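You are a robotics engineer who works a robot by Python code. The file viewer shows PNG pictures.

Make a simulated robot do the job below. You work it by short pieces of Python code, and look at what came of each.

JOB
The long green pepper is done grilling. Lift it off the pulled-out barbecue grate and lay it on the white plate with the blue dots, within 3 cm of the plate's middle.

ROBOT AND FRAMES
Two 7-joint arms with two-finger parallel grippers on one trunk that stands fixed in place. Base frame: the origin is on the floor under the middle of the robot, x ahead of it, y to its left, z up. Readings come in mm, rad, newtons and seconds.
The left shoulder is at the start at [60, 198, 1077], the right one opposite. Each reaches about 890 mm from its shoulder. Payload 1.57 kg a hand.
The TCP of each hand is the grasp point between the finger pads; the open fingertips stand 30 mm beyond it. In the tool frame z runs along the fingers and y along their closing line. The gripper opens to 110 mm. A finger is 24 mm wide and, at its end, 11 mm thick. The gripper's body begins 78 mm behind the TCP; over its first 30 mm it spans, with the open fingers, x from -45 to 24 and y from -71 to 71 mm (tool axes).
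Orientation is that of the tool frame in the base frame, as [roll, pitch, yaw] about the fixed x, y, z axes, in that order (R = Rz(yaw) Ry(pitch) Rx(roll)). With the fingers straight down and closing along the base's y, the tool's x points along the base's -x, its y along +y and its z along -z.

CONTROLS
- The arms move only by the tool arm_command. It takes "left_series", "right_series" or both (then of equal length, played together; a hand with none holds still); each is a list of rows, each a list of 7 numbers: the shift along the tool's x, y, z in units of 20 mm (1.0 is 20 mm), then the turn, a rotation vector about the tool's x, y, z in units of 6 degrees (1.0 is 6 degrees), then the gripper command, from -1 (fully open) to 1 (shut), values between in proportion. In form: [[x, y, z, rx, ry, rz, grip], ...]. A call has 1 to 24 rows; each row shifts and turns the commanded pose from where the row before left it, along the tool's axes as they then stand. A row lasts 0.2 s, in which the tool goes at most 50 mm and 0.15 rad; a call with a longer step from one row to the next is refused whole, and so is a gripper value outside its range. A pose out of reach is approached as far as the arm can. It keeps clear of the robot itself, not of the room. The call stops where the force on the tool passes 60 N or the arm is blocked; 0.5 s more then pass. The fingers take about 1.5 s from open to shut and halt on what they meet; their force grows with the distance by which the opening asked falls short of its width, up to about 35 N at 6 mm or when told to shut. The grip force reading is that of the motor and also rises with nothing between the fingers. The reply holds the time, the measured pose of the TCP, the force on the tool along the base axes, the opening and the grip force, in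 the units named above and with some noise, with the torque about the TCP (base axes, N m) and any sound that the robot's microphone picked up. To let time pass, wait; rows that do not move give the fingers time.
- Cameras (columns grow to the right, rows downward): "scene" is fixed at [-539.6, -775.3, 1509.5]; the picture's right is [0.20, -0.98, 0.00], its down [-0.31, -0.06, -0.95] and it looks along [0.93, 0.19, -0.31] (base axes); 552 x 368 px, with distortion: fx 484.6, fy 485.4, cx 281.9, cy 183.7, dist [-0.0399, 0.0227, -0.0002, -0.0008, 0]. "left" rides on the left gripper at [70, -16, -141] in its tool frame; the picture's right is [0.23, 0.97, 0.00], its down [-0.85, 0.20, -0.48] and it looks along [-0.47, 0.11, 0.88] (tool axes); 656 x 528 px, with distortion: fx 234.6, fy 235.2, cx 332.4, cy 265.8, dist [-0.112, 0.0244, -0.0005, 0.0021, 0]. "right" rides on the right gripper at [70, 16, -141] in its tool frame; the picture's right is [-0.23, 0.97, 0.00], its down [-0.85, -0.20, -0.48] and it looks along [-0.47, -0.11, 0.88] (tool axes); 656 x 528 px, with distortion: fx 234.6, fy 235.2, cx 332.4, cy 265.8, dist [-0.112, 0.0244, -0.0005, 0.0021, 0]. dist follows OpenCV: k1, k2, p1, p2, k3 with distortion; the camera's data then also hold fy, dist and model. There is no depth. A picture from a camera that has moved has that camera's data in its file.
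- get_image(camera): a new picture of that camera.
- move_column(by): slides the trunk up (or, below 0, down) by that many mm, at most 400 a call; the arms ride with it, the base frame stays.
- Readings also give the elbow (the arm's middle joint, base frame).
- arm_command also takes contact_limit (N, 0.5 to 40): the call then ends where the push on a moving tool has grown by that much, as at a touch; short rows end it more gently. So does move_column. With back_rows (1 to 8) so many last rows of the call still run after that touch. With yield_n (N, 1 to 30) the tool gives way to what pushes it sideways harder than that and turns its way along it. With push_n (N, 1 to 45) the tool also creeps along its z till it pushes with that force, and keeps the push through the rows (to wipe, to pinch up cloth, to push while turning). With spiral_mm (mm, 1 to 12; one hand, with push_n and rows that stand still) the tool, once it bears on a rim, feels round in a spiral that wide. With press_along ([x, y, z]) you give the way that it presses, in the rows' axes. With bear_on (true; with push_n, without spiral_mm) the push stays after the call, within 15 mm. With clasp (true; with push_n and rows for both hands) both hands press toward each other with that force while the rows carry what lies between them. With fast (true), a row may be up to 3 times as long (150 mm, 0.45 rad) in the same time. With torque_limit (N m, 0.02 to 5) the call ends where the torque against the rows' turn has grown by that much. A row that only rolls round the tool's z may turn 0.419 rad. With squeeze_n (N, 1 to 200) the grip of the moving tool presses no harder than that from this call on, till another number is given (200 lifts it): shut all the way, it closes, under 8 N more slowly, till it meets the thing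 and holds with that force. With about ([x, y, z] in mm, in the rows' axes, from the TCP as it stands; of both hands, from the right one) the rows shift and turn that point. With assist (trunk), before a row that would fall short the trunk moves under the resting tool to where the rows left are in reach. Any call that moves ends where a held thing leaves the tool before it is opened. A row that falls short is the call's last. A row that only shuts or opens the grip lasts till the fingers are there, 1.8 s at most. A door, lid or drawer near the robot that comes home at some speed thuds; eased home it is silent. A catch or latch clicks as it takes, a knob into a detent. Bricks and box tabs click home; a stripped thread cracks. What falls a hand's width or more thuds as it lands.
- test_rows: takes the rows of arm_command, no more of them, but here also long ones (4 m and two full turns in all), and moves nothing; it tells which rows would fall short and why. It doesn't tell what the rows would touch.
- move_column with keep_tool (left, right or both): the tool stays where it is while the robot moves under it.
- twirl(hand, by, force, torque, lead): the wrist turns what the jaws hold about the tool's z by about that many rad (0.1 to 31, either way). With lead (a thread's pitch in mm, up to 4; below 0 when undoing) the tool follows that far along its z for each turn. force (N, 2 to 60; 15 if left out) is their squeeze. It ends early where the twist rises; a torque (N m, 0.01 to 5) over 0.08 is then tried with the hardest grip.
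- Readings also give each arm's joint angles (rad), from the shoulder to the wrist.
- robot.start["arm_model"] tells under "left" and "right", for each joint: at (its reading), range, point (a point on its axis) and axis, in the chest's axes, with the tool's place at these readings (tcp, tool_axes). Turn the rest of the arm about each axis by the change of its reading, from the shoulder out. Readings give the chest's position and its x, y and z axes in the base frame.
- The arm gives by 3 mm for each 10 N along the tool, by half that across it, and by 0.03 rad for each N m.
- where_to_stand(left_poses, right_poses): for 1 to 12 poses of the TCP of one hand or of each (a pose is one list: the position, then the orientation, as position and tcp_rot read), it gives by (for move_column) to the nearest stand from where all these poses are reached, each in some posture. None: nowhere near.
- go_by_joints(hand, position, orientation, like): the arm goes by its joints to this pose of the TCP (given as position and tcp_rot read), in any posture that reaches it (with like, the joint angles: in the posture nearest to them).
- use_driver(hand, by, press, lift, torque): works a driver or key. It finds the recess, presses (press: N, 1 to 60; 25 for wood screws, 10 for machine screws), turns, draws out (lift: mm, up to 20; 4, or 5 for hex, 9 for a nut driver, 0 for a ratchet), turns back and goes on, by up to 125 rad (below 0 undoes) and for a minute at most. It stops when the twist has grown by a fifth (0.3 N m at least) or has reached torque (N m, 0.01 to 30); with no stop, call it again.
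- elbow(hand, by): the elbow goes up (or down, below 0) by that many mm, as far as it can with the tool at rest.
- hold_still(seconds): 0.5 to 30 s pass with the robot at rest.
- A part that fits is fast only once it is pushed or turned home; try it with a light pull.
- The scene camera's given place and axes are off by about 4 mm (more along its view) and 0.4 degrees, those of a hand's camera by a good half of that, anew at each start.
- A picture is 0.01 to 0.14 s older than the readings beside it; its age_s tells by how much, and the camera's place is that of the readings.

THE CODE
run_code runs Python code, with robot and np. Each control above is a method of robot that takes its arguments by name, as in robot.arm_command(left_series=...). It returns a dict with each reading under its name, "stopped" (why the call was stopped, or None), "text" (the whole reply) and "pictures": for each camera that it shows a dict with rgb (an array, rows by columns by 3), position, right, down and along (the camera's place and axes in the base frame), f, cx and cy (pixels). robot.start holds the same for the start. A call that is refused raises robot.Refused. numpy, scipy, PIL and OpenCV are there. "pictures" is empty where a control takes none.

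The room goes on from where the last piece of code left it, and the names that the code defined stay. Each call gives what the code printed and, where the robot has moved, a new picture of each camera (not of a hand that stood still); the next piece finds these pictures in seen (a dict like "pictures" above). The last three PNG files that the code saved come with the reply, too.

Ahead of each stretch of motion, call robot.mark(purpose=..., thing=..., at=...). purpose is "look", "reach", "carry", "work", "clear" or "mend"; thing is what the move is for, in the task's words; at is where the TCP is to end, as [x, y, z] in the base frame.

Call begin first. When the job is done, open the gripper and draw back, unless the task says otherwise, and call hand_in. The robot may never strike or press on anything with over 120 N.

Request:
begin()

```text
The code runs in /workdir/runs/start0.
time_s: 0.0
left_position: [546.1, 198.8, 1089.2]
left_tcp_rot: [-3.141, 0.004, 3.141]
left_ft_force: [1.0, 0.8, 0.4]
left_wrist_torque: [0.02, 0.0, 0.02]
left_grip_width: 110.2
left_grasp_force: 0.1
left_joint angles: [-0.695, 0.518, -0.761, 1.339, -0.002, 1.41, 0.003]
left_elbow: [209.7, 198.2, 1347.3]
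right_position: [431.4, -197.6, 1087.0]
right_tcp_rot: [-3.141, -0.001, 3.14]
right_ft_force: [-0.2, 0.8, 0.3]
right_wrist_torque: [-0.03, 0.0, -0.02]
right_grip_width: 110.0
right_grasp_force: 0.1
right_joint angles: [0.126, 0.056, 0.365, 1.831, -0.368, 1.36, 0.335]
right_elbow: [111.3, -296.8, 1366.8]
trunk travel left (down, up): [-525.0, 65.0]
chest position: [-0.8, 1.0, 1077.7]
chest axes: [[1.0, 0.0, 0.0008], [0.0, 1.0, -0.0016], [-0.0008, 0.0016, 1.0]]
at 0 s; pictures: scene, right, left
```

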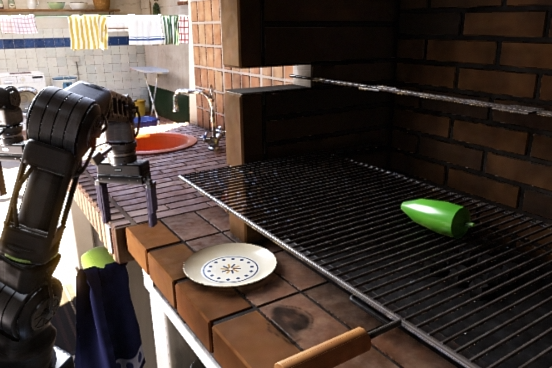

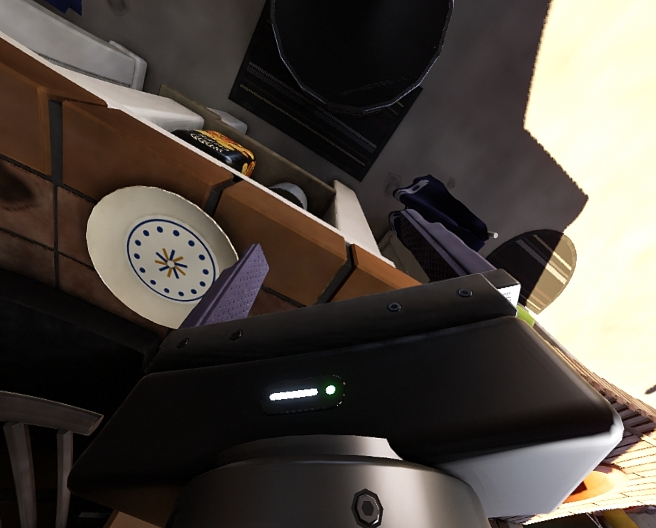

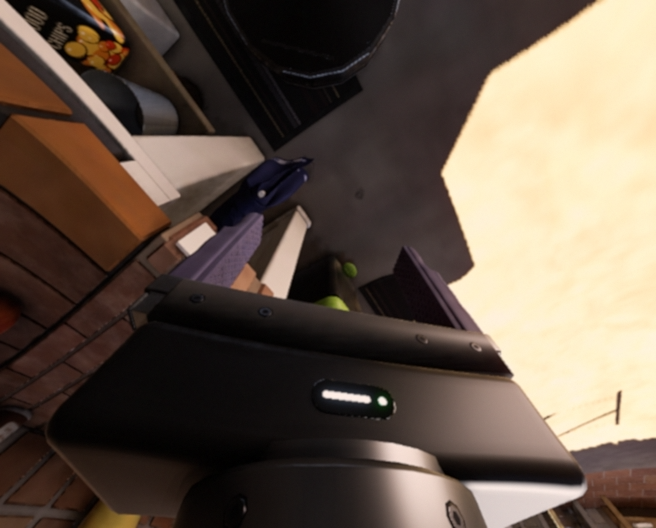

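```python
import cv2, os
from PIL import Image
S=robot.start
print(S.keys())
for k,v in S['pictures'].items():
    print(k,{a:(b if a!='rgb' else b.shape) for a,b in v.items()})
print(S['arm_model'])
def save(p,name,box=None,sc=3,gamma=1.0):
    im=p['rgb'] if isinstance(p,dict) else p
    if box: im=im[box[1]:box[3],box[0]:box[2]]
    im=(255*(im/255.)**gamma).astype(np.uint8)
    im=cv2.resize(im,None,fx=sc,fy=sc,interpolation=cv2.INTER_CUBIC)
    Image.fromarray(im).save(name)
save(S['pictures']['scene'],'s0.png',sc=3,gamma=0.6)
save(S['pictures']['right'],'r0.png',sc=2,gamma=0.6)
print(os.getcwd())
```

```text
dict_keys(['stopped', 'text', 'time_s', 'left_position', 'left_tcp_rot', 'left_ft_force', 'left_wrist_torque', 'left_grip_width', 'left_grasp_force', 'left_joint angles', 'left_elbow', 'right_position', 'right_tcp_rot', 'right_ft_force', 'right_wrist_torque', 'right_grip_width', 'right_grasp_force', 'right_joint angles', 'right_elbow', 'trunk travel left (down, up)', 'chest position', 'chest axes', 'pictures', 'arm_model'])
scene {'position': array([-539.6, -775.3, 1509.5]), 'right': array([ 0.2037, -0.979 ,  0.    ]), 'down': array([-0.3075, -0.064 , -0.9494]), 'along': array([ 0.9295,  0.1934, -0.3141]), 'f': 484.6, 'cx': 281.9, 'cy': 183.7, 'fy': 485.4, 'dist': array([-0.0399,  0.0227, -0.0002, -0.0008,  0.    ]), 'model': 'radial', 'age_s': 0.113, 'rgb': (368, 552, 3)}
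right {'position': array([ 359.7, -181.5, 1227.1]), 'right': array([ 0.2285,  0.9735, -0.0021]), 'down': array([ 0.8553, -0.1997,  0.4782]), 'along': array([ 0.4651, -0.1111, -0.8782]), 'f': 234.6, 'cx': 332.4, 'cy': 265.8, 'fy': 235.2, 'dist': array([-0.112 ,  0.0244, -0.0005,  0.0021,  0.    ]), 'model': 'radial', 'age_s': 0.037, 'rgb': (528, 656, 3)}
left {'position': array([ 476.9,  183.2, 1229.5]), 'right': array([-0.2277,  0.9737, -0.0022]), 'down': array([0.853 , 0.2005, 0.4819]), 'along': array([ 0.4697,  0.1078, -0.8762]), 'f': 234.6, 'cx': 332.4, 'cy': 265.8, 'fy': 235.2, 'dist': array([-0.112 ,  0.0244, -0.0005,  0.0021,  0.    ]), 'model': 'radial', 'age_s': 0.034, 'rgb': (528, 656, 3)}
{'left': {'at': [-0.69447, 0.51766, -0.76131, 1.33797, -0.00244, 1.41023, 0.00297], 'range': [[-2.25147, 2.25147], [-1.46608, 2.05949], [-2.56563, 2.56563], [0.03491, 2.56563], [-2.86234, 2.86234], [-1.41372, 1.41372], [-3.00197, 3.00197]], 'point': [[60.7, 141.9, -151.2], [60.9, 196.7, -0.6], [96.1, 196.6, 84.9], [211.6, 196.2, 270.5], [323.1, 195.9, 289.2], [548.1, 195.4, 253.4], [548.2, 195.5, 183.4]], 'axis': [[0.0008, 0.3414, 0.9399], [0.6398, 0.7222, -0.2628], [-0.381, 0.0011, -0.9246], [0.0026, 1.0, 0.0001], [-0.9875, 0.0026, 0.1574], [0.003, 1.0, 0.0025], [-0.0024, -0.0025, 1.0]], 'slides': [False, False, False, False, False, False, False], 'tcp': [548.7, 196.0, 10.4], 'tool_axes': [[-1.0, 0.0, -0.0024], [0.0, 1.0, 0.0025], [0.0024, 0.0025, -1.0]]}, 'right': {'at': [0.12566, 0.05672, 0.3646, 1.83033, -0.36774, 1.35944, 0.33563], 'range': [[-2.25147, 2.25147], [-1.46608, 2.05949], [-2.56563, 2.56563], [0.03491, 2.56563], [-2.86234, 2.86234], [-1.41372, 1.41372], [-3.00197, 3.00197]], 'point': [[60.7, -145.0, -151.7], [60.9, -200.2, -1.2], [66.1, -232.6, 85.2], [113.4, -299.5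, 287.8], [223.3, -274.9, 298.2], [433.6, -201.4, 250.5], [433.5, -201.3, 180.5]], 'axis': [[-0.0008, 0.3444, -0.9388], [0.1256, 0.9314, 0.3416], [0.0569, -0.3506, 0.9348], [-0.2358, 0.9051, 0.3538], [0.9231, 0.3225, -0.2098], [-0.3293, 0.9442, 0.0024], [-0.0008, 0.0023, -1.0]], 'slides': [False, False, False, False, False, False, False], 'tcp': [433.4, -200.9, 7.5], 'tool_axes': [[-1.0, 0.0, 0.0008], [0.0, 1.0, 0.0023], [-0.0008, 0.0023, -1.0]]}}
/workdir/runs/start0
at 0 s; pictures: s0.png, r0.png
```

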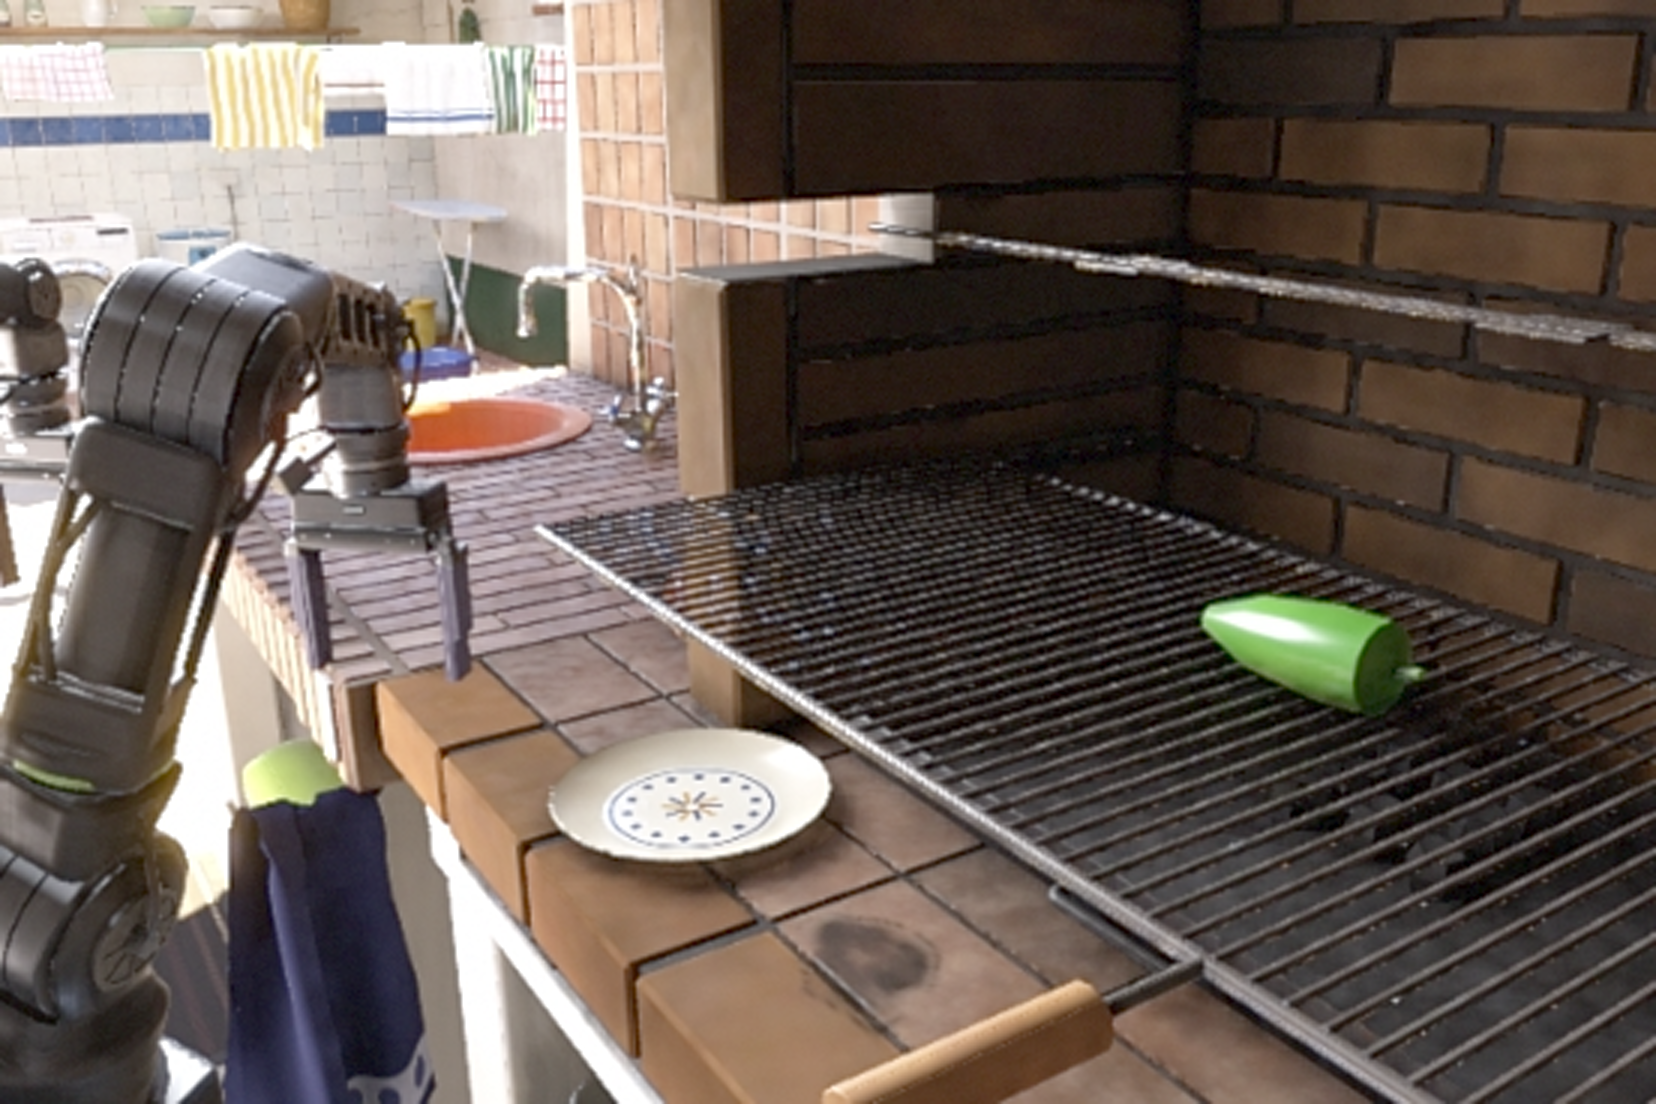

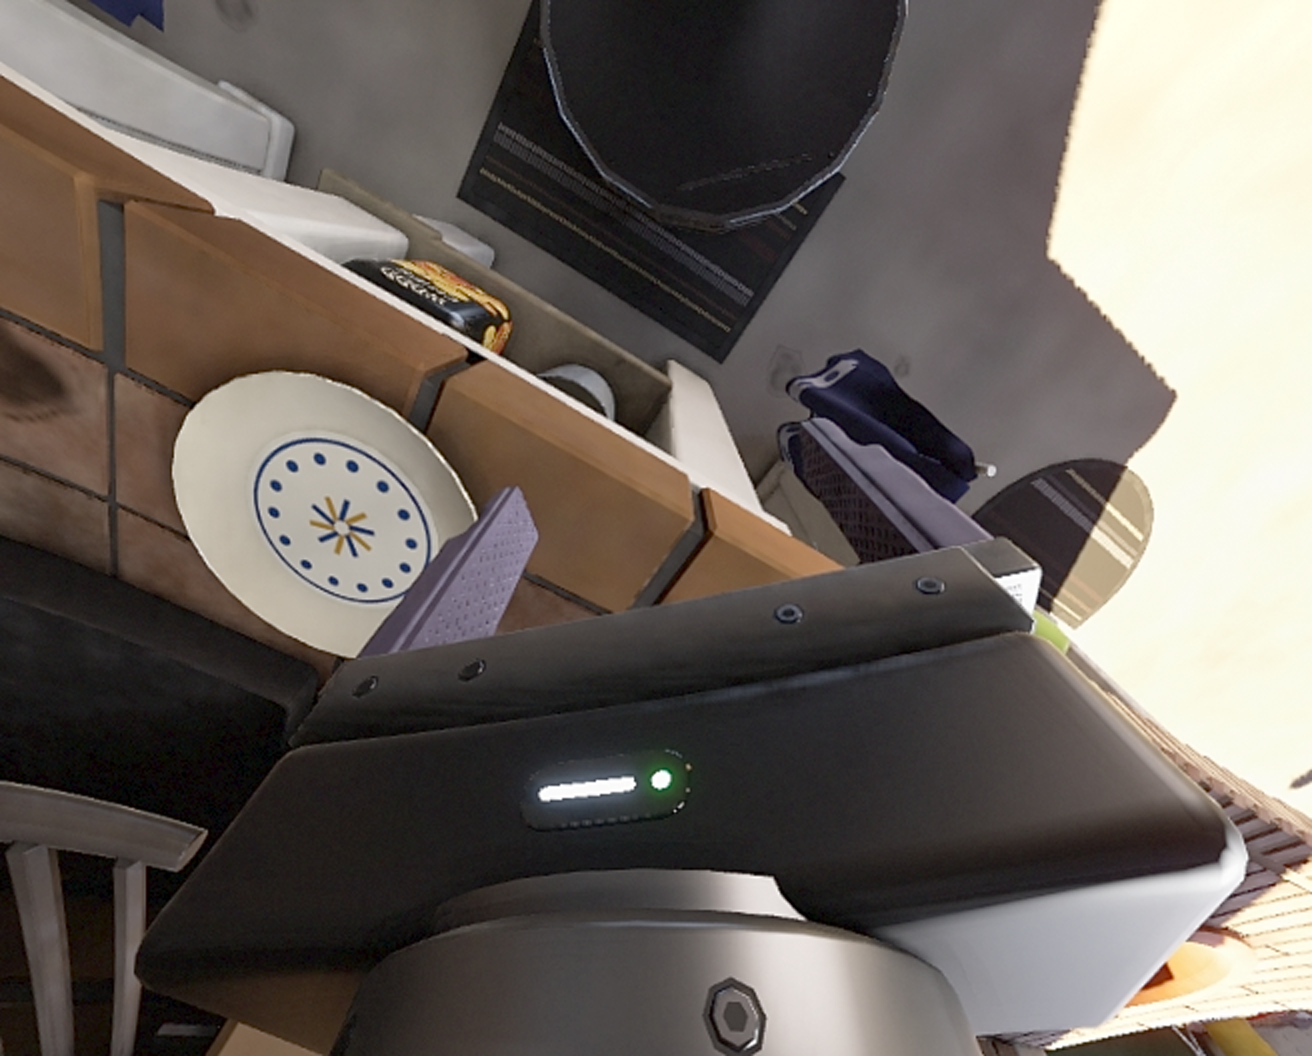

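```python
def ray(p,uv):
    K=np.array([[p['f'],0,p['cx']],[0,p['fy'],p['cy']],[0,0,1.]])
    n=cv2.undistortPointsIter(np.array([[uv]],float),K,np.array(p['dist'],float),None,None,(cv2.TERM_CRITERIA_COUNT|cv2.TERM_CRITERIA_EPS,100,1e-9))[0,0]
    d=np.array(p['right'])*n[0]+np.array(p['down'])*n[1]+np.array(p['along'])
    return np.array(p['position'],float),d/np.linalg.norm(d)
def tri(*obs):
    A=np.zeros((3,3));b=np.zeros(3);rs=[ray(p,uv) for p,uv in obs]
    for o,d in rs:
        M=np.eye(3)-np.outer(d,d);A+=M;b+=M@o
    x=np.linalg.solve(A,b)
    return x,[round(float(np.linalg.norm(np.cross(x-o,d))),1) for o,d in rs]
def onz(p,uv,z):
    o,d=ray(p,uv);return o+d*(z-o[2])/d[2]
def proj(p,X):
    X=np.atleast_2d(np.array(X,float))-np.array(p['position'])
    c=np.stack([X@np.array(p['right']),X@np.array(p['down']),X@np.array(p['along'])],1)
    K=np.array([[p['f'],0,p['cx']],[0,p['fy'],p['cy']],[0,0,1.]])
    return cv2.projectPoints(c,np.zeros(3),np.zeros(3),K,np.array(p['dist'],float))[0][:,0]
np.set_printoptions(precision=1,suppress=True)
sc=S['pictures']['scene'];r0=S['pictures']['right'];l0=S['pictures']['left']
def u3(x,y): return ((x+.5)/3-.5,(y+.5)/3-.5)
def u2(x,y): return ((x+.5)/2-.5,(y+.5)/2-.5)
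print('plate',tri((sc,u3(692,806)),(r0,u2(342,527))))
print('tile corner',tri((sc,u3(768,922)),(r0,u2(112,358))))
print('tile corner2',tri((sc,u3(903,876)),(r0,u2(112,500))))
print('edge',tri((sc,u3(528,851)),(r0,u2(440,372))))
print('edge',tri((sc,u3(637,975)),(r0,u2(112,200))))
print('edge',tri((sc,u3(444,750)),(r0,u2(700,490))))
for z in (950,1000,1030,1060,1100):
    print(z,'pep tip',onz(sc,u3(1203,618),z+20),'pep end',onz(sc,u3(1385,668),z+25),'grate corner',onz(sc,u3(540,530),z),'grate front',onz(sc,u3(1420,1100),z),'back',onz(sc,u3(1000,460),z))
save(sc,'s1.png',box=(380,180,500,260),sc=10,gamma=0.7)
save(l0,'l0.png',sc=2,gamma=0.6)
```

```text
plate (array([ 451.8, -441.3,  950.4]), [2.1, 2.1])
tile corner (array([ 306.6, -540.4,  945.5]), [4.2, 4.2])
tile corner2 (array([ 388.4, -623.3,  945.4]), [2.4, 2.4])
edge (array([ 375.2, -330.8,  938.8]), [4.1, 4.1])
edge (array([ 237.8, -470.9,  941.8]), [0.9, 0.9])
edge (array([ 488.3, -197.3,  953.9]), [12.1, 12.1])
950 pep tip [ 918.8 -851.1  970. ] pep end [  804.1 -1017.1   975. ] grate corner [1124.2  -26.3  950. ] grate front [ 200.9 -958.8  950. ] back [1598. -568.  950.]
1000 pep tip [ 783.7 -844.  1020. ] pep end [ 678.4 -994.5 1025. ] grate corner [ 975.5  -93.3 1000. ] grate front [ 134.8 -942.4 1000. ] back [1407.  -586.5 1000. ]
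1030 pep tip [ 702.6 -839.8 1050. ] pep end [ 603.  -980.9 1055. ] grate corner [ 886.3 -133.4 1030. ] grate front [  95.  -932.6 1030. ] back [1292.3 -597.6 1030. ]
1060 pep tip [ 621.5 -835.6 1080. ] pep end [ 527.5 -967.3 1085. ] grate corner [ 797.1 -173.6 1060. ] grate front [  55.3 -922.7 1060. ] back [1177.7 -608.7 1060. ]
1100 pep tip [ 513.3 -830.  1120. ] pep end [ 427.  -949.3 1125. ] grate corner [ 678.1 -227.1 1100. ] grate front [   2.4 -909.6 1100. ] back [1024.9 -623.6 1100. ]
at 0 s; pictures: s1.png, l0.png
```

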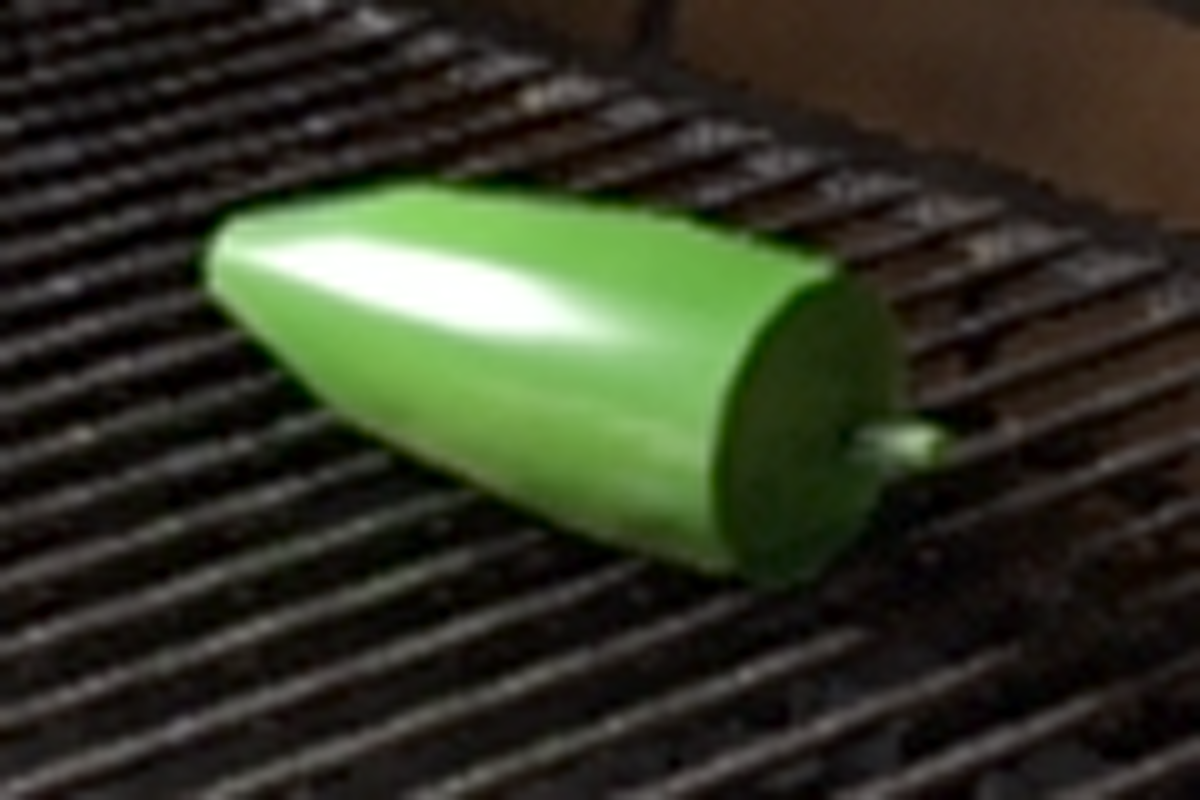

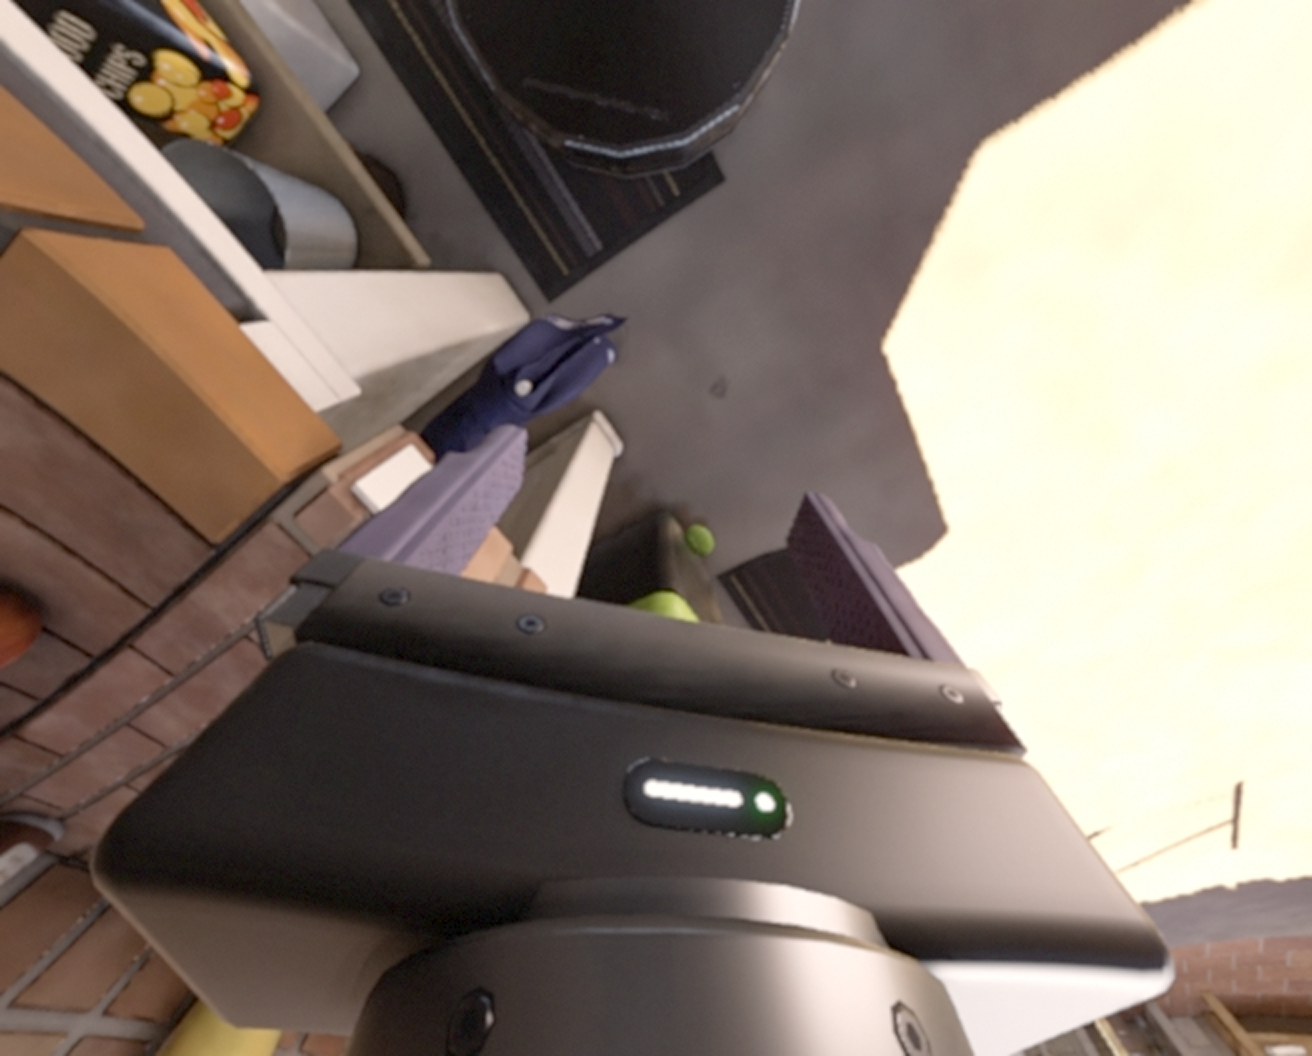

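```python
print('corner',tri((sc,u3(540,530)),(r0,u2(205,840))))
save(r0,'r1.png',box=(0,260,220,528),sc=5,gamma=0.45)
save(sc,'s1.png',box=(160,130,400,300),sc=6,gamma=0.55)
save(sc,'s2.png',box=(200,0,552,180),sc=4,gamma=0.45)
```

```text
corner (array([ 452. , -328.3, 1173.7]), [2.2, 2.2])
at 0 s; pictures: r1.png, s1.png, s2.png
```

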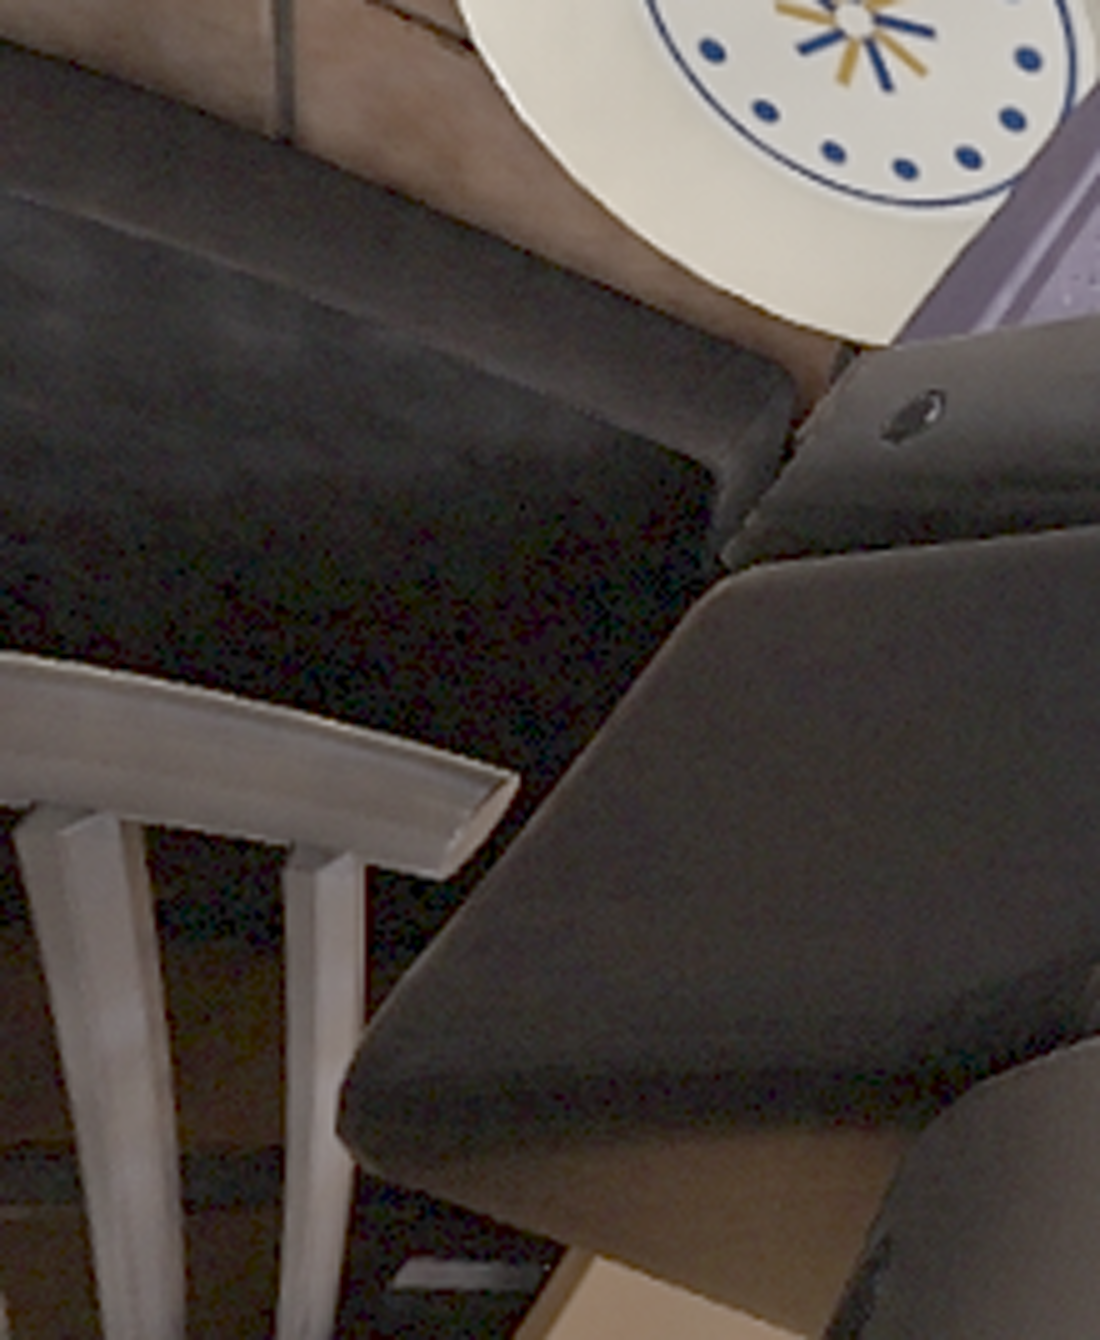

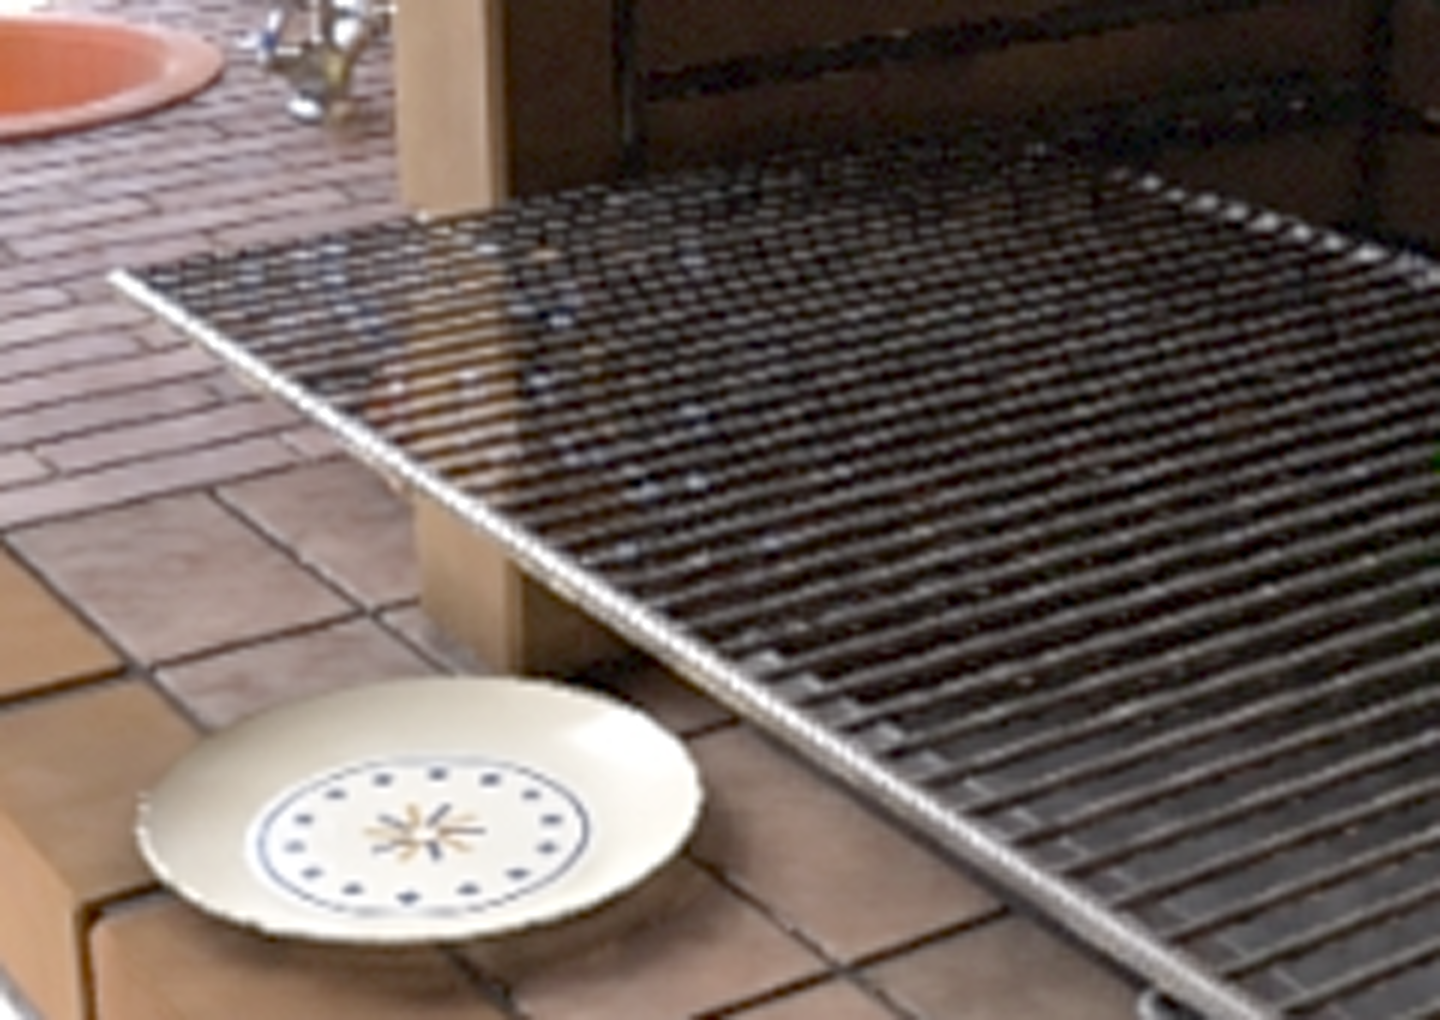

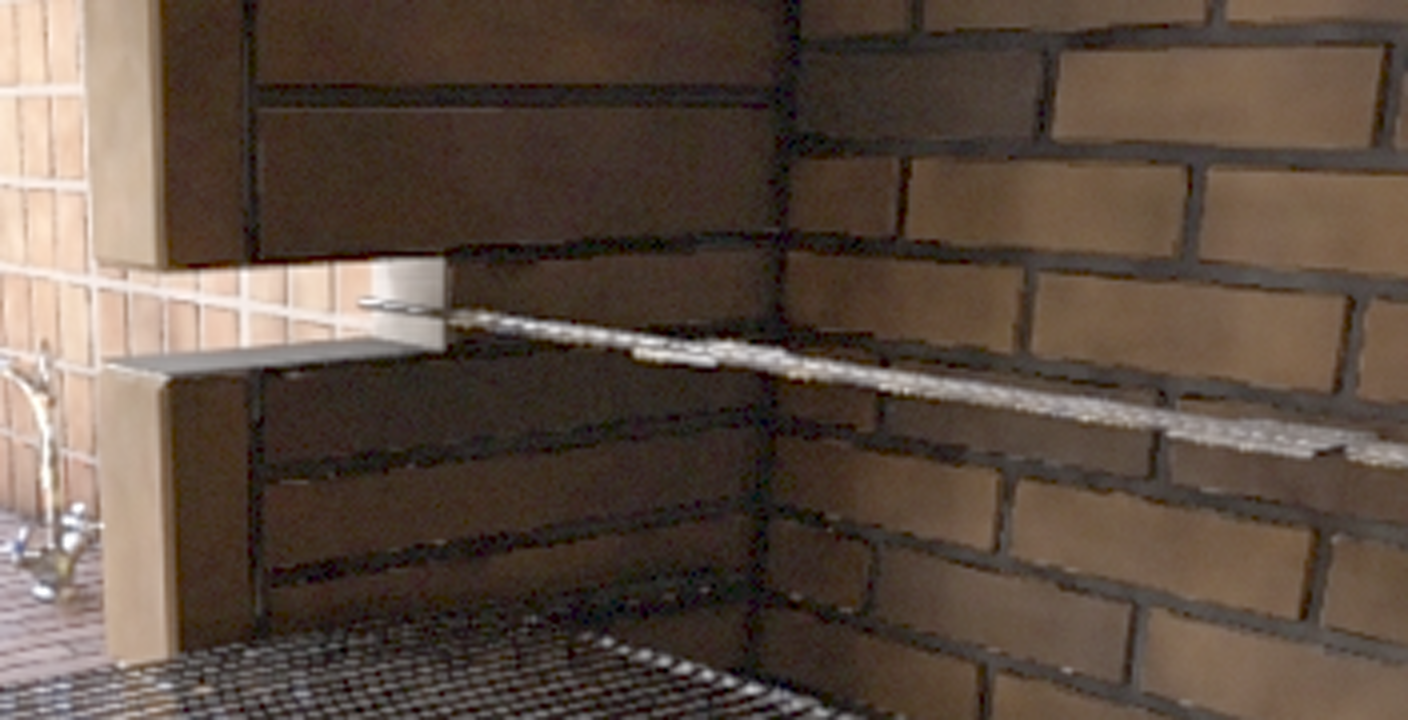

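```python
zg=1174
c0=onz(sc,u3(540,530),zg);c1=onz(sc,u3(1420,1100),zg)
print(c0,c1,np.degrees(np.arctan2(*(c0-c1)[[1,0]])))
A=(c0-c1);A/=np.linalg.norm(A);D=np.array([A[1],-A[0],0])
def ad(X): X=np.array(X);return np.array([X@A,X@D,X[2]])
def xyz(a,d,z): return a*A+d*D+np.array([0,0,z])
def u10(x,y): return (380+(x+.5)/10-.5,180+(y+.5)/10-.5)
print('corner',ad(c0),'front',ad(c1),'back',ad(onz(sc,u3(1000,460),zg)),ad(onz(sc,u3(1650,675),zg)))
print('plate',ad([451.8,-441.3,950.4]))
for n,uv,z in [('tip',u10(212,260),zg+22),('endc',u10(808,425),zg+25),('stem',u10(940,445),zg+25),('endtop',u10(835,268),zg+48),('endbot',u10(770,585),zg+3)]:
    X=onz(sc,uv,z);print(n,X,ad(X))
for n,uv,z in [('handle root',u3(1200,968),zg-5),('handle wood',u3(1100,1010),zg-5),('handle end',u3(830,1100),zg-5),('pillar foot',u3(735,728),945),('pillar foot l',u3(690,700),945),('edge',u3(528,851),945),('edge',u3(637,975),945),('plate l',u3(549,800),965),('plate r',u3(831,785),965),('plate n',u3(690,861),965),('plate f',u3(700,729),965)]:
    X=onz(sc,uv,z);print(n,X,ad(X))
def onplane(p,uv,n,c):
    o,d=ray(p,uv);return o+d*(c-o@n)/(d@n)
aw=ad(onz(sc,u3(735,728),945))[0]
for n,uv in [('slot front bottom',u3(725,282)),('slot front top',u3(725,200)),('slot back',u3(935,260)),('spit',u3(935,238)),('back corner',u3(1175,300)),('top',u3(722,0))]:
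    X=onplane(sc,uv,A,aw);print(n,X,ad(X))
ds=ad(onplane(sc,u3(935,238),A,aw))[1]
for uv in [u3(1100,265),u3(1600,335)]:
    X=onplane(sc,uv,D,ds);print('spit',X,ad(X))
print('shoulder',ad([60,-198,1077]),'tcp',ad(S['right_position']),'elbow',ad(S['right_elbow']))
```

```text
[ 458.1 -326.2 1174. ] [ -95.5 -885.3 1174. ] 45.28525282709314
corner [  90.5  555.  1174. ] front [-696.4  555.  1174. ] back [  59.6  985.4 1174. ] [-539.9  990.3 1174. ]
plate [  4.3 631.5 950.4]
tip [ 308.5 -819.5 1196. ] [-365.3  795.8 1196. ]
endc [ 241.9 -914.3 1199. ] [-479.6  815.2 1199. ]
stem [ 237.4 -934.5 1199. ] [-497.1  826.2 1199. ]
endtop [ 255.3 -917.9 1222. ] [-472.6  827.2 1222. ]
endbot [ 225.4 -908.6 1177. ] [-487.1  799.5 1177. ]
handle root [ -22.6 -812.7 1169. ] [-593.4  555.7 1169. ]
handle wood [ -58.4 -774.4 1169. ] [-591.4  503.3 1169. ]
handle end [-129.5 -684.1 1169. ] [-577.3  389.3 1169. ]
pillar foot [ 614.3 -431.9  945. ] [125.3 740.4 945. ]
pillar foot l [ 665.1 -373.2  945. ] [202.8 735.2 945. ]
edge [ 370.3 -337.3  945. ] [ 20.8 500.4 945. ]
edge [ 234.6 -473.   945. ] [-171.1  499.5  945. ]
plate l [ 415.5 -336.9  965. ] [ 53.  532.3 965. ]
plate r [ 486.1 -549.   965. ] [-48.1 731.7 965. ]
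plate n [ 349.2 -474.   965. ] [-91.2 581.6 965. ]
plate f [ 565.2 -414.7  965. ] [103.  693.4 965. ]
slot front bottom [ 615.5 -433.  1345.4] [ 125.3  742.  1345.4]
slot front top [ 616.8 -434.3 1411. ] [ 125.3  743.9 1411. ]
slot back [ 768.2 -584.2 1348.8] [ 125.3  956.9 1348.8]
spit [ 767.9 -583.9 1368.3] [ 125.3  956.5 1368.3]
back corner [ 987.2 -801.1 1288.1] [ 125.3 1265.2 1288.1]
top [ 618.  -435.5 1563.2] [ 125.3  745.6 1563.2]
spit [ 617.4 -735.9 1367. ] [ -88.6  956.5 1367. ]
spit [  331.5 -1024.7  1371.8] [-494.9  956.5 1371.8]
shoulder [ -98.5  181.9 1077. ] tcp [ 163.1  445.6 1087. ] elbow [-132.6  287.9 1366.8]
at 0 s; pictures: none, as the robot has not moved
```

```python
from scipy.spatial.transform import Rotation as Rot, Slerp
from scipy.optimize import least_squares
M=S['arm_model']['right']
q0=np.array(M['at']);PT=np.array(M['point']);AX=np.array(M['axis']);RG=np.array(M['range'])
T0=np.array(M['tcp']);R0=np.array(M['tool_axes']).T
chest0=np.array(S['chest position'])
def fk(q,dz=0):
    R=np.eye(3);t=np.zeros(3);pts=[]
    for i in range(7):
        pts.append(R@PT[i]+t)
        Ri=Rot.from_rotvec(AX[i]/np.linalg.norm(AX[i])*(q[i]-q0[i])).as_matrix()
        t=t+R@(PT[i]-Ri@PT[i]);R=R@Ri
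    off=chest0+np.array([0,0,dz])
    return R@T0+t+off,R@R0,np.array(pts)+off
print(fk(np.array(S['right_joint angles'])))
Z=np.array([0,0,1.])
def toolR(p,phi,psi,flip=False):
    # p: horizontal unit vector of the pepper's axis, in the way that the fingers lean; psi: roll about p
    p=p/np.linalg.norm(p);s=np.cross(Z,p)  # left of p
    ph,ps=np.radians([phi,psi])
    n=-Z*np.cos(ps)+s*np.sin(ps)
    y=s*np.cos(ps)+Z*np.sin(ps)
    z=n*np.cos(ph)+p*np.sin(ph)
    if flip:y=-y
    return np.stack([np.cross(y,z),y,z],1)
def eul(R): return Rot.from_matrix(R).as_euler('xyz')
def Rof(e): return Rot.from_euler('xyz',e).as_matrix()
pax=xyz(-0.986,0.167,0)
G=xyz(-430,808,1210)
np.set_printoptions(precision=2,suppress=True)
for phi,psi in [(45,0),(45,10),(45,15),(45,20),(50,15),(40,20),(35,20)]:
    R=toolR(pax,phi,psi)
    r=robot.where_to_stand(right_poses=[list(G)+list(eul(R))])
    print(phi,psi,ad(R[:,2]),r['text'])
```

```text
(array([ 432.3, -200. , 1085.2]), array([[-1., -0., -0.],
       [-0.,  1.,  0.],
       [ 0.,  0., -1.]]), array([[  59.9, -144. ,  926. ],
       [  60.1, -199.2, 1076.5],
       [  65.2, -231.6, 1162.9],
       [ 112.4, -298.5, 1365.5],
       [ 222.3, -273.9, 1375.9],
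       [ 432.6, -200.4, 1328.2],
       [ 432.5, -200.3, 1258.2]]))
45 0 [-0.7   0.12 -0.71] by: None
45 10 [-0.68  0.24 -0.7 ] by: None
45 15 [-0.67  0.3  -0.68] by: None
45 20 [-0.66  0.36 -0.66] by: None
50 15 [-0.73  0.29 -0.62] by: None
40 20 [-0.59  0.37 -0.72] by: None
35 20 [-0.52  0.37 -0.77] by: None
at 0 s; pictures: scene
```

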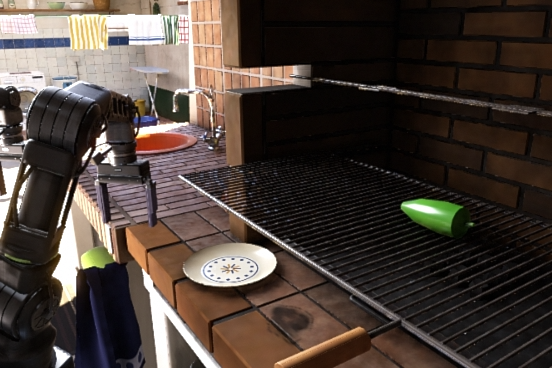

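```python
def ik(P,R,qs,dz=0,w=0.002,margin=0.02):
    def f(q):
        p,Rr,_=fk(q,dz)
        return np.r_[(p-P)/100,Rot.from_matrix(Rr@R.T).as_rotvec()*2,w*(q-qs)]
    s=least_squares(f,np.clip(qs,RG[:,0]+margin+1e-3,RG[:,1]-margin-1e-3),bounds=(RG[:,0]+margin,RG[:,1]-margin),max_nfev=60)
    return s.x,np.linalg.norm(s.fun[:3])*100,np.degrees(np.linalg.norm(s.fun[3:6])/2)
import time
t=time.time()
for phi,psi in [(45,0),(45,15),(45,25),(35,25),(30,30),(20,30),(0,30),(60,20),(70,20),(0,45)]:
    R=toolR(pax,phi,psi)
    q,e,er=ik(G,R,q0,dz=65)
    print(phi,psi,q,round(e,1),round(er,1),ad(fk(q,65)[2][3]))
print(time.time()-t)
qq=q0.copy();qq[3]=0.05;pp=fk(qq)[2];print(np.linalg.norm(pp[5]-pp[1]))
qq=q0.copy();qq[3]=2.55;pp=fk(qq)[2];print(np.linalg.norm(pp[5]-pp[1]))
```

```text
45 0 [ 0.8   0.83 -1.    0.24 -0.01  1.39  1.01] 6.4 2.3 [-172.66  461.49 1256.12]
45 15 [ 0.75  0.51 -0.45  0.76 -0.6   1.07  1.36] 0.0 0.0 [-165.29  417.44 1333.24]
45 25 [ 0.59  0.4  -0.64  1.02 -0.58  0.83  1.52] 0.0 0.0 [-155.25  391.94 1363.53]
35 25 [ 0.72  0.41 -0.58  0.89 -0.26  0.91  1.24] 0.0 0.0 [-171.2   395.23 1355.67]
30 30 [ 0.67  0.39 -0.73  0.95  0.    0.84  1.1 ] 0.0 0.0 [-169.97  387.69 1363.3 ]
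20 30 [ 0.84  0.47 -0.71  0.74  0.34  1.05  0.89] 0.0 0.0 [-191.12  402.23 1340.48]
0 30 [ 1.4   0.66  0.32  0.28 -0.    1.39  0.88] 11.1 4.2 [-261.    409.89 1277.4 ]
60 20 [ 0.61  0.45 -0.49  1.05 -1.07  0.95  1.84] 0.0 0.0 [-147.87  406.12 1351.12]
70 20 [ 0.62  0.5  -0.45  1.08 -1.33  1.03  2.06] 0.0 0.0 [-143.15  415.88 1341.3 ]
0 45 [ 1.41  0.46 -0.01  0.71  0.57  1.11  0.62] 0.0 0.0 [-255.94  374.96 1327.82]
1.6041419506072998
644.5789965836148
257.78971785313195
at 0 s; pictures: none, as the robot has not moved
```

```python
def rows_between(P0,Ra,P1,Rb,grip):
    return list(Ra.T@(P1-P0)/20)+list(np.degrees(Rot.from_matrix(Ra.T@Rb).as_rotvec())/6)+[grip]
Ps=np.array(S['right_position']);Rs=Rof(S['right_tcp_rot'])
for phi,psi in [(45,15),(45,25),(60,20),(45,35)]:
    R=toolR(pax,phi,psi)
    r=robot.test_rows(right_series=[[float(x) for x in rows_between(Ps,Rs,G,R,-1)]])
    print(phi,psi,r['text']);print({k:v for k,v in r.items() if k not in('text','pictures')})
    print(robot.where_to_stand(right_poses=[[float(x) for x in list(G)+list(eul(R))]])['text'])
```

```text
45 15 right hand would fall short: row 1 (row 1: joint 6 at its end (1 is at the shoulder); short by 7.0 mm and 0.017 rad; the last pose is in reach with the trunk moved by 50.0 mm; with assist the robot looks for a place from which the rows are in reach)
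{'stopped': None, 'right hand would fall short': 'row 1 (row 1: joint 6 at its end (1 is at the shoulder); short by 7.0 mm and 0.017 rad; the last pose is in reach with the trunk moved by 50.0 mm; with assist the robot looks for a place from which the rows are in reach)'}
by: None
45 25 every row is in reach
{'stopped': None, 'every row is in reach': ''}
by: None
60 20 every row is in reach
{'stopped': None, 'every row is in reach': ''}
by: None
45 35 every row is in reach
{'stopped': None, 'every row is in reach': ''}
by: 0.0
at 0 s; pictures: scene
```

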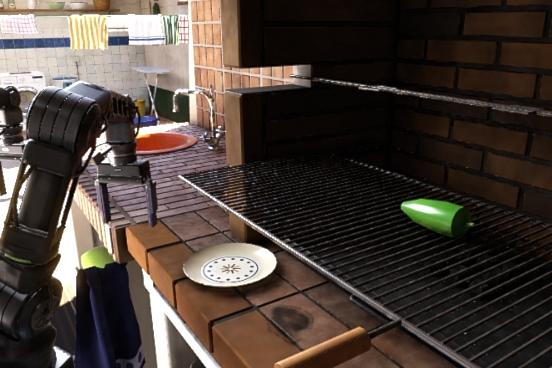

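```python
ims=[robot.get_image(camera='scene')['pictures']['scene']['rgb'].astype(float) for i in range(6)]
sca=dict(sc);sca['rgb']=np.mean(ims,0).round().astype(np.uint8)
save(sca,'s1.png',box=(380,180,500,260),sc=10,gamma=0.6)
def outline(p,box,sc_=10,thr=None):
    im=p['rgb'][box[1]:box[3],box[0]:box[2]].astype(np.float32)
    im=cv2.resize(im,None,fx=sc_,fy=sc_,interpolation=cv2.INTER_CUBIC)
    g=(im[...,1]-0.5*(im[...,0]+im[...,2]))
    return im,g
im,g=outline(sca,(380,180,500,260))
Image.fromarray(np.clip(g*6,0,255).astype(np.uint8)).save('g.png')
```

```text
at 0 s; pictures: s1.png, g.png
```

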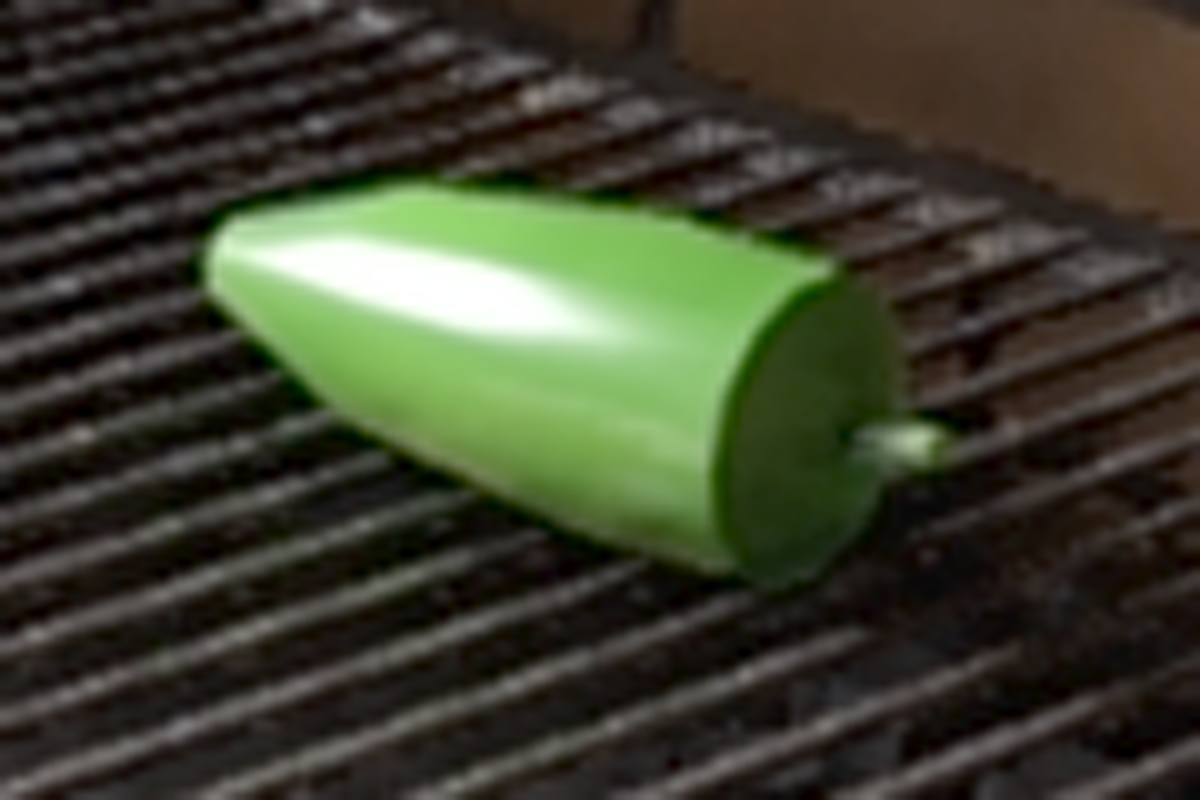

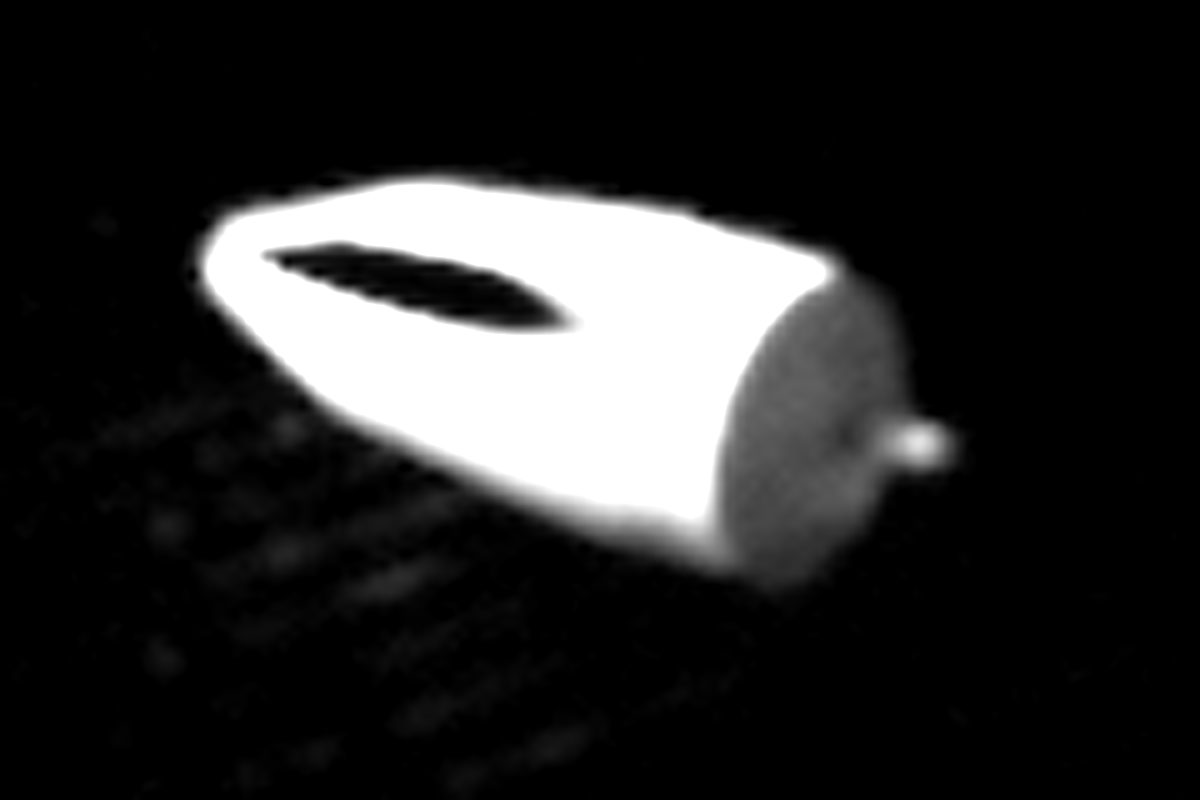

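```python
sil=[(835,263),(760,235),(680,212),(550,195),(425,180),(330,195),(230,217),(205,265),(215,298),(275,355),(335,408),(450,470),(580,530),(660,553),(770,587)]
face=[(835,270),(780,310),(735,385),(715,480),(730,560),(775,587),(830,560),(880,490),(908,390),(893,310)]
sil_s=np.array([u10(*x) for x in sil]);face_s=np.array([u10(*x) for x in face])
th=np.linspace(0,2*np.pi,48,endpoint=False)
def pep(par):
    C=par[:3];yaw,pit,L=par[3:6];rs=par[6:10];ss=np.array([0,par[10],par[11],1])*L
    u=-(np.cos(pit)*(np.cos(yaw)*(-A)+np.sin(yaw)*D))+np.sin(pit)*Z   # from thick end to tip
    e1=np.cross(Z,u);e1/=np.linalg.norm(e1);e2=np.cross(u,e1)
    return [C+u*s+r*(np.outer(np.cos(th),e1)+np.outer(np.sin(th),e2)) for s,r in zip(ss,rs)],u
def sd(poly,pts):
    h=cv2.convexHull((poly*16).astype(np.float32))
    return np.array([cv2.pointPolygonTest(h,(float(x*16),float(y*16)),True)/16 for x,y in pts])
def res(par):
    rings,u=pep(par);allp=np.vstack(rings)
    return np.r_[sd(proj(sc,allp),sil_s),sd(proj(sc,rings[0]),face_s),(allp[:,2].min()-1176)*1,(rings[0][:,2].min()-rings[1][:,2].min())*0.1,(par[10]-.3)*2,(par[11]-.7)*2]
par=np.r_[242,-914,1202,0.17,0,125,26,26,19,6,.3,.7]
s=least_squares(res,par,diff_step=None,x_scale=[1,1,1,.01,.01,1,1,1,1,1,.01,.01],jac=lambda p:np.array([(res(p+np.eye(12)[i]*h)-res(p-np.eye(12)[i]*h))/(2*h) for i,h in enumerate([.2,.2,.2,.003,.003,.2,.1,.1,.1,.1,.003,.003])]).T)
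par=s.x;print(par,np.degrees(par[3:5]),ad(par[:3]),s.fun)
```

```text
[ 223.99 -911.98 1205.62    0.07   -0.05  126.63   26.62   27.92   20.81
    3.09    0.3     0.7 ] [ 3.73 -2.61] [-490.48  800.82 1205.62] [ 0.08 -0.35 -0.15  0.02 -0.13  0.34 -0.03  0.63 -0.81 -0.12  0.13 -0.05
  0.18  0.22 -0.06  0.03  0.19  0.01 -0.05 -0.18 -0.01  0.04 -0.1  -0.21
  0.39 -0.    0.3  -0.    0.  ]
at 0 s; pictures: none, as the robot has not moved
```

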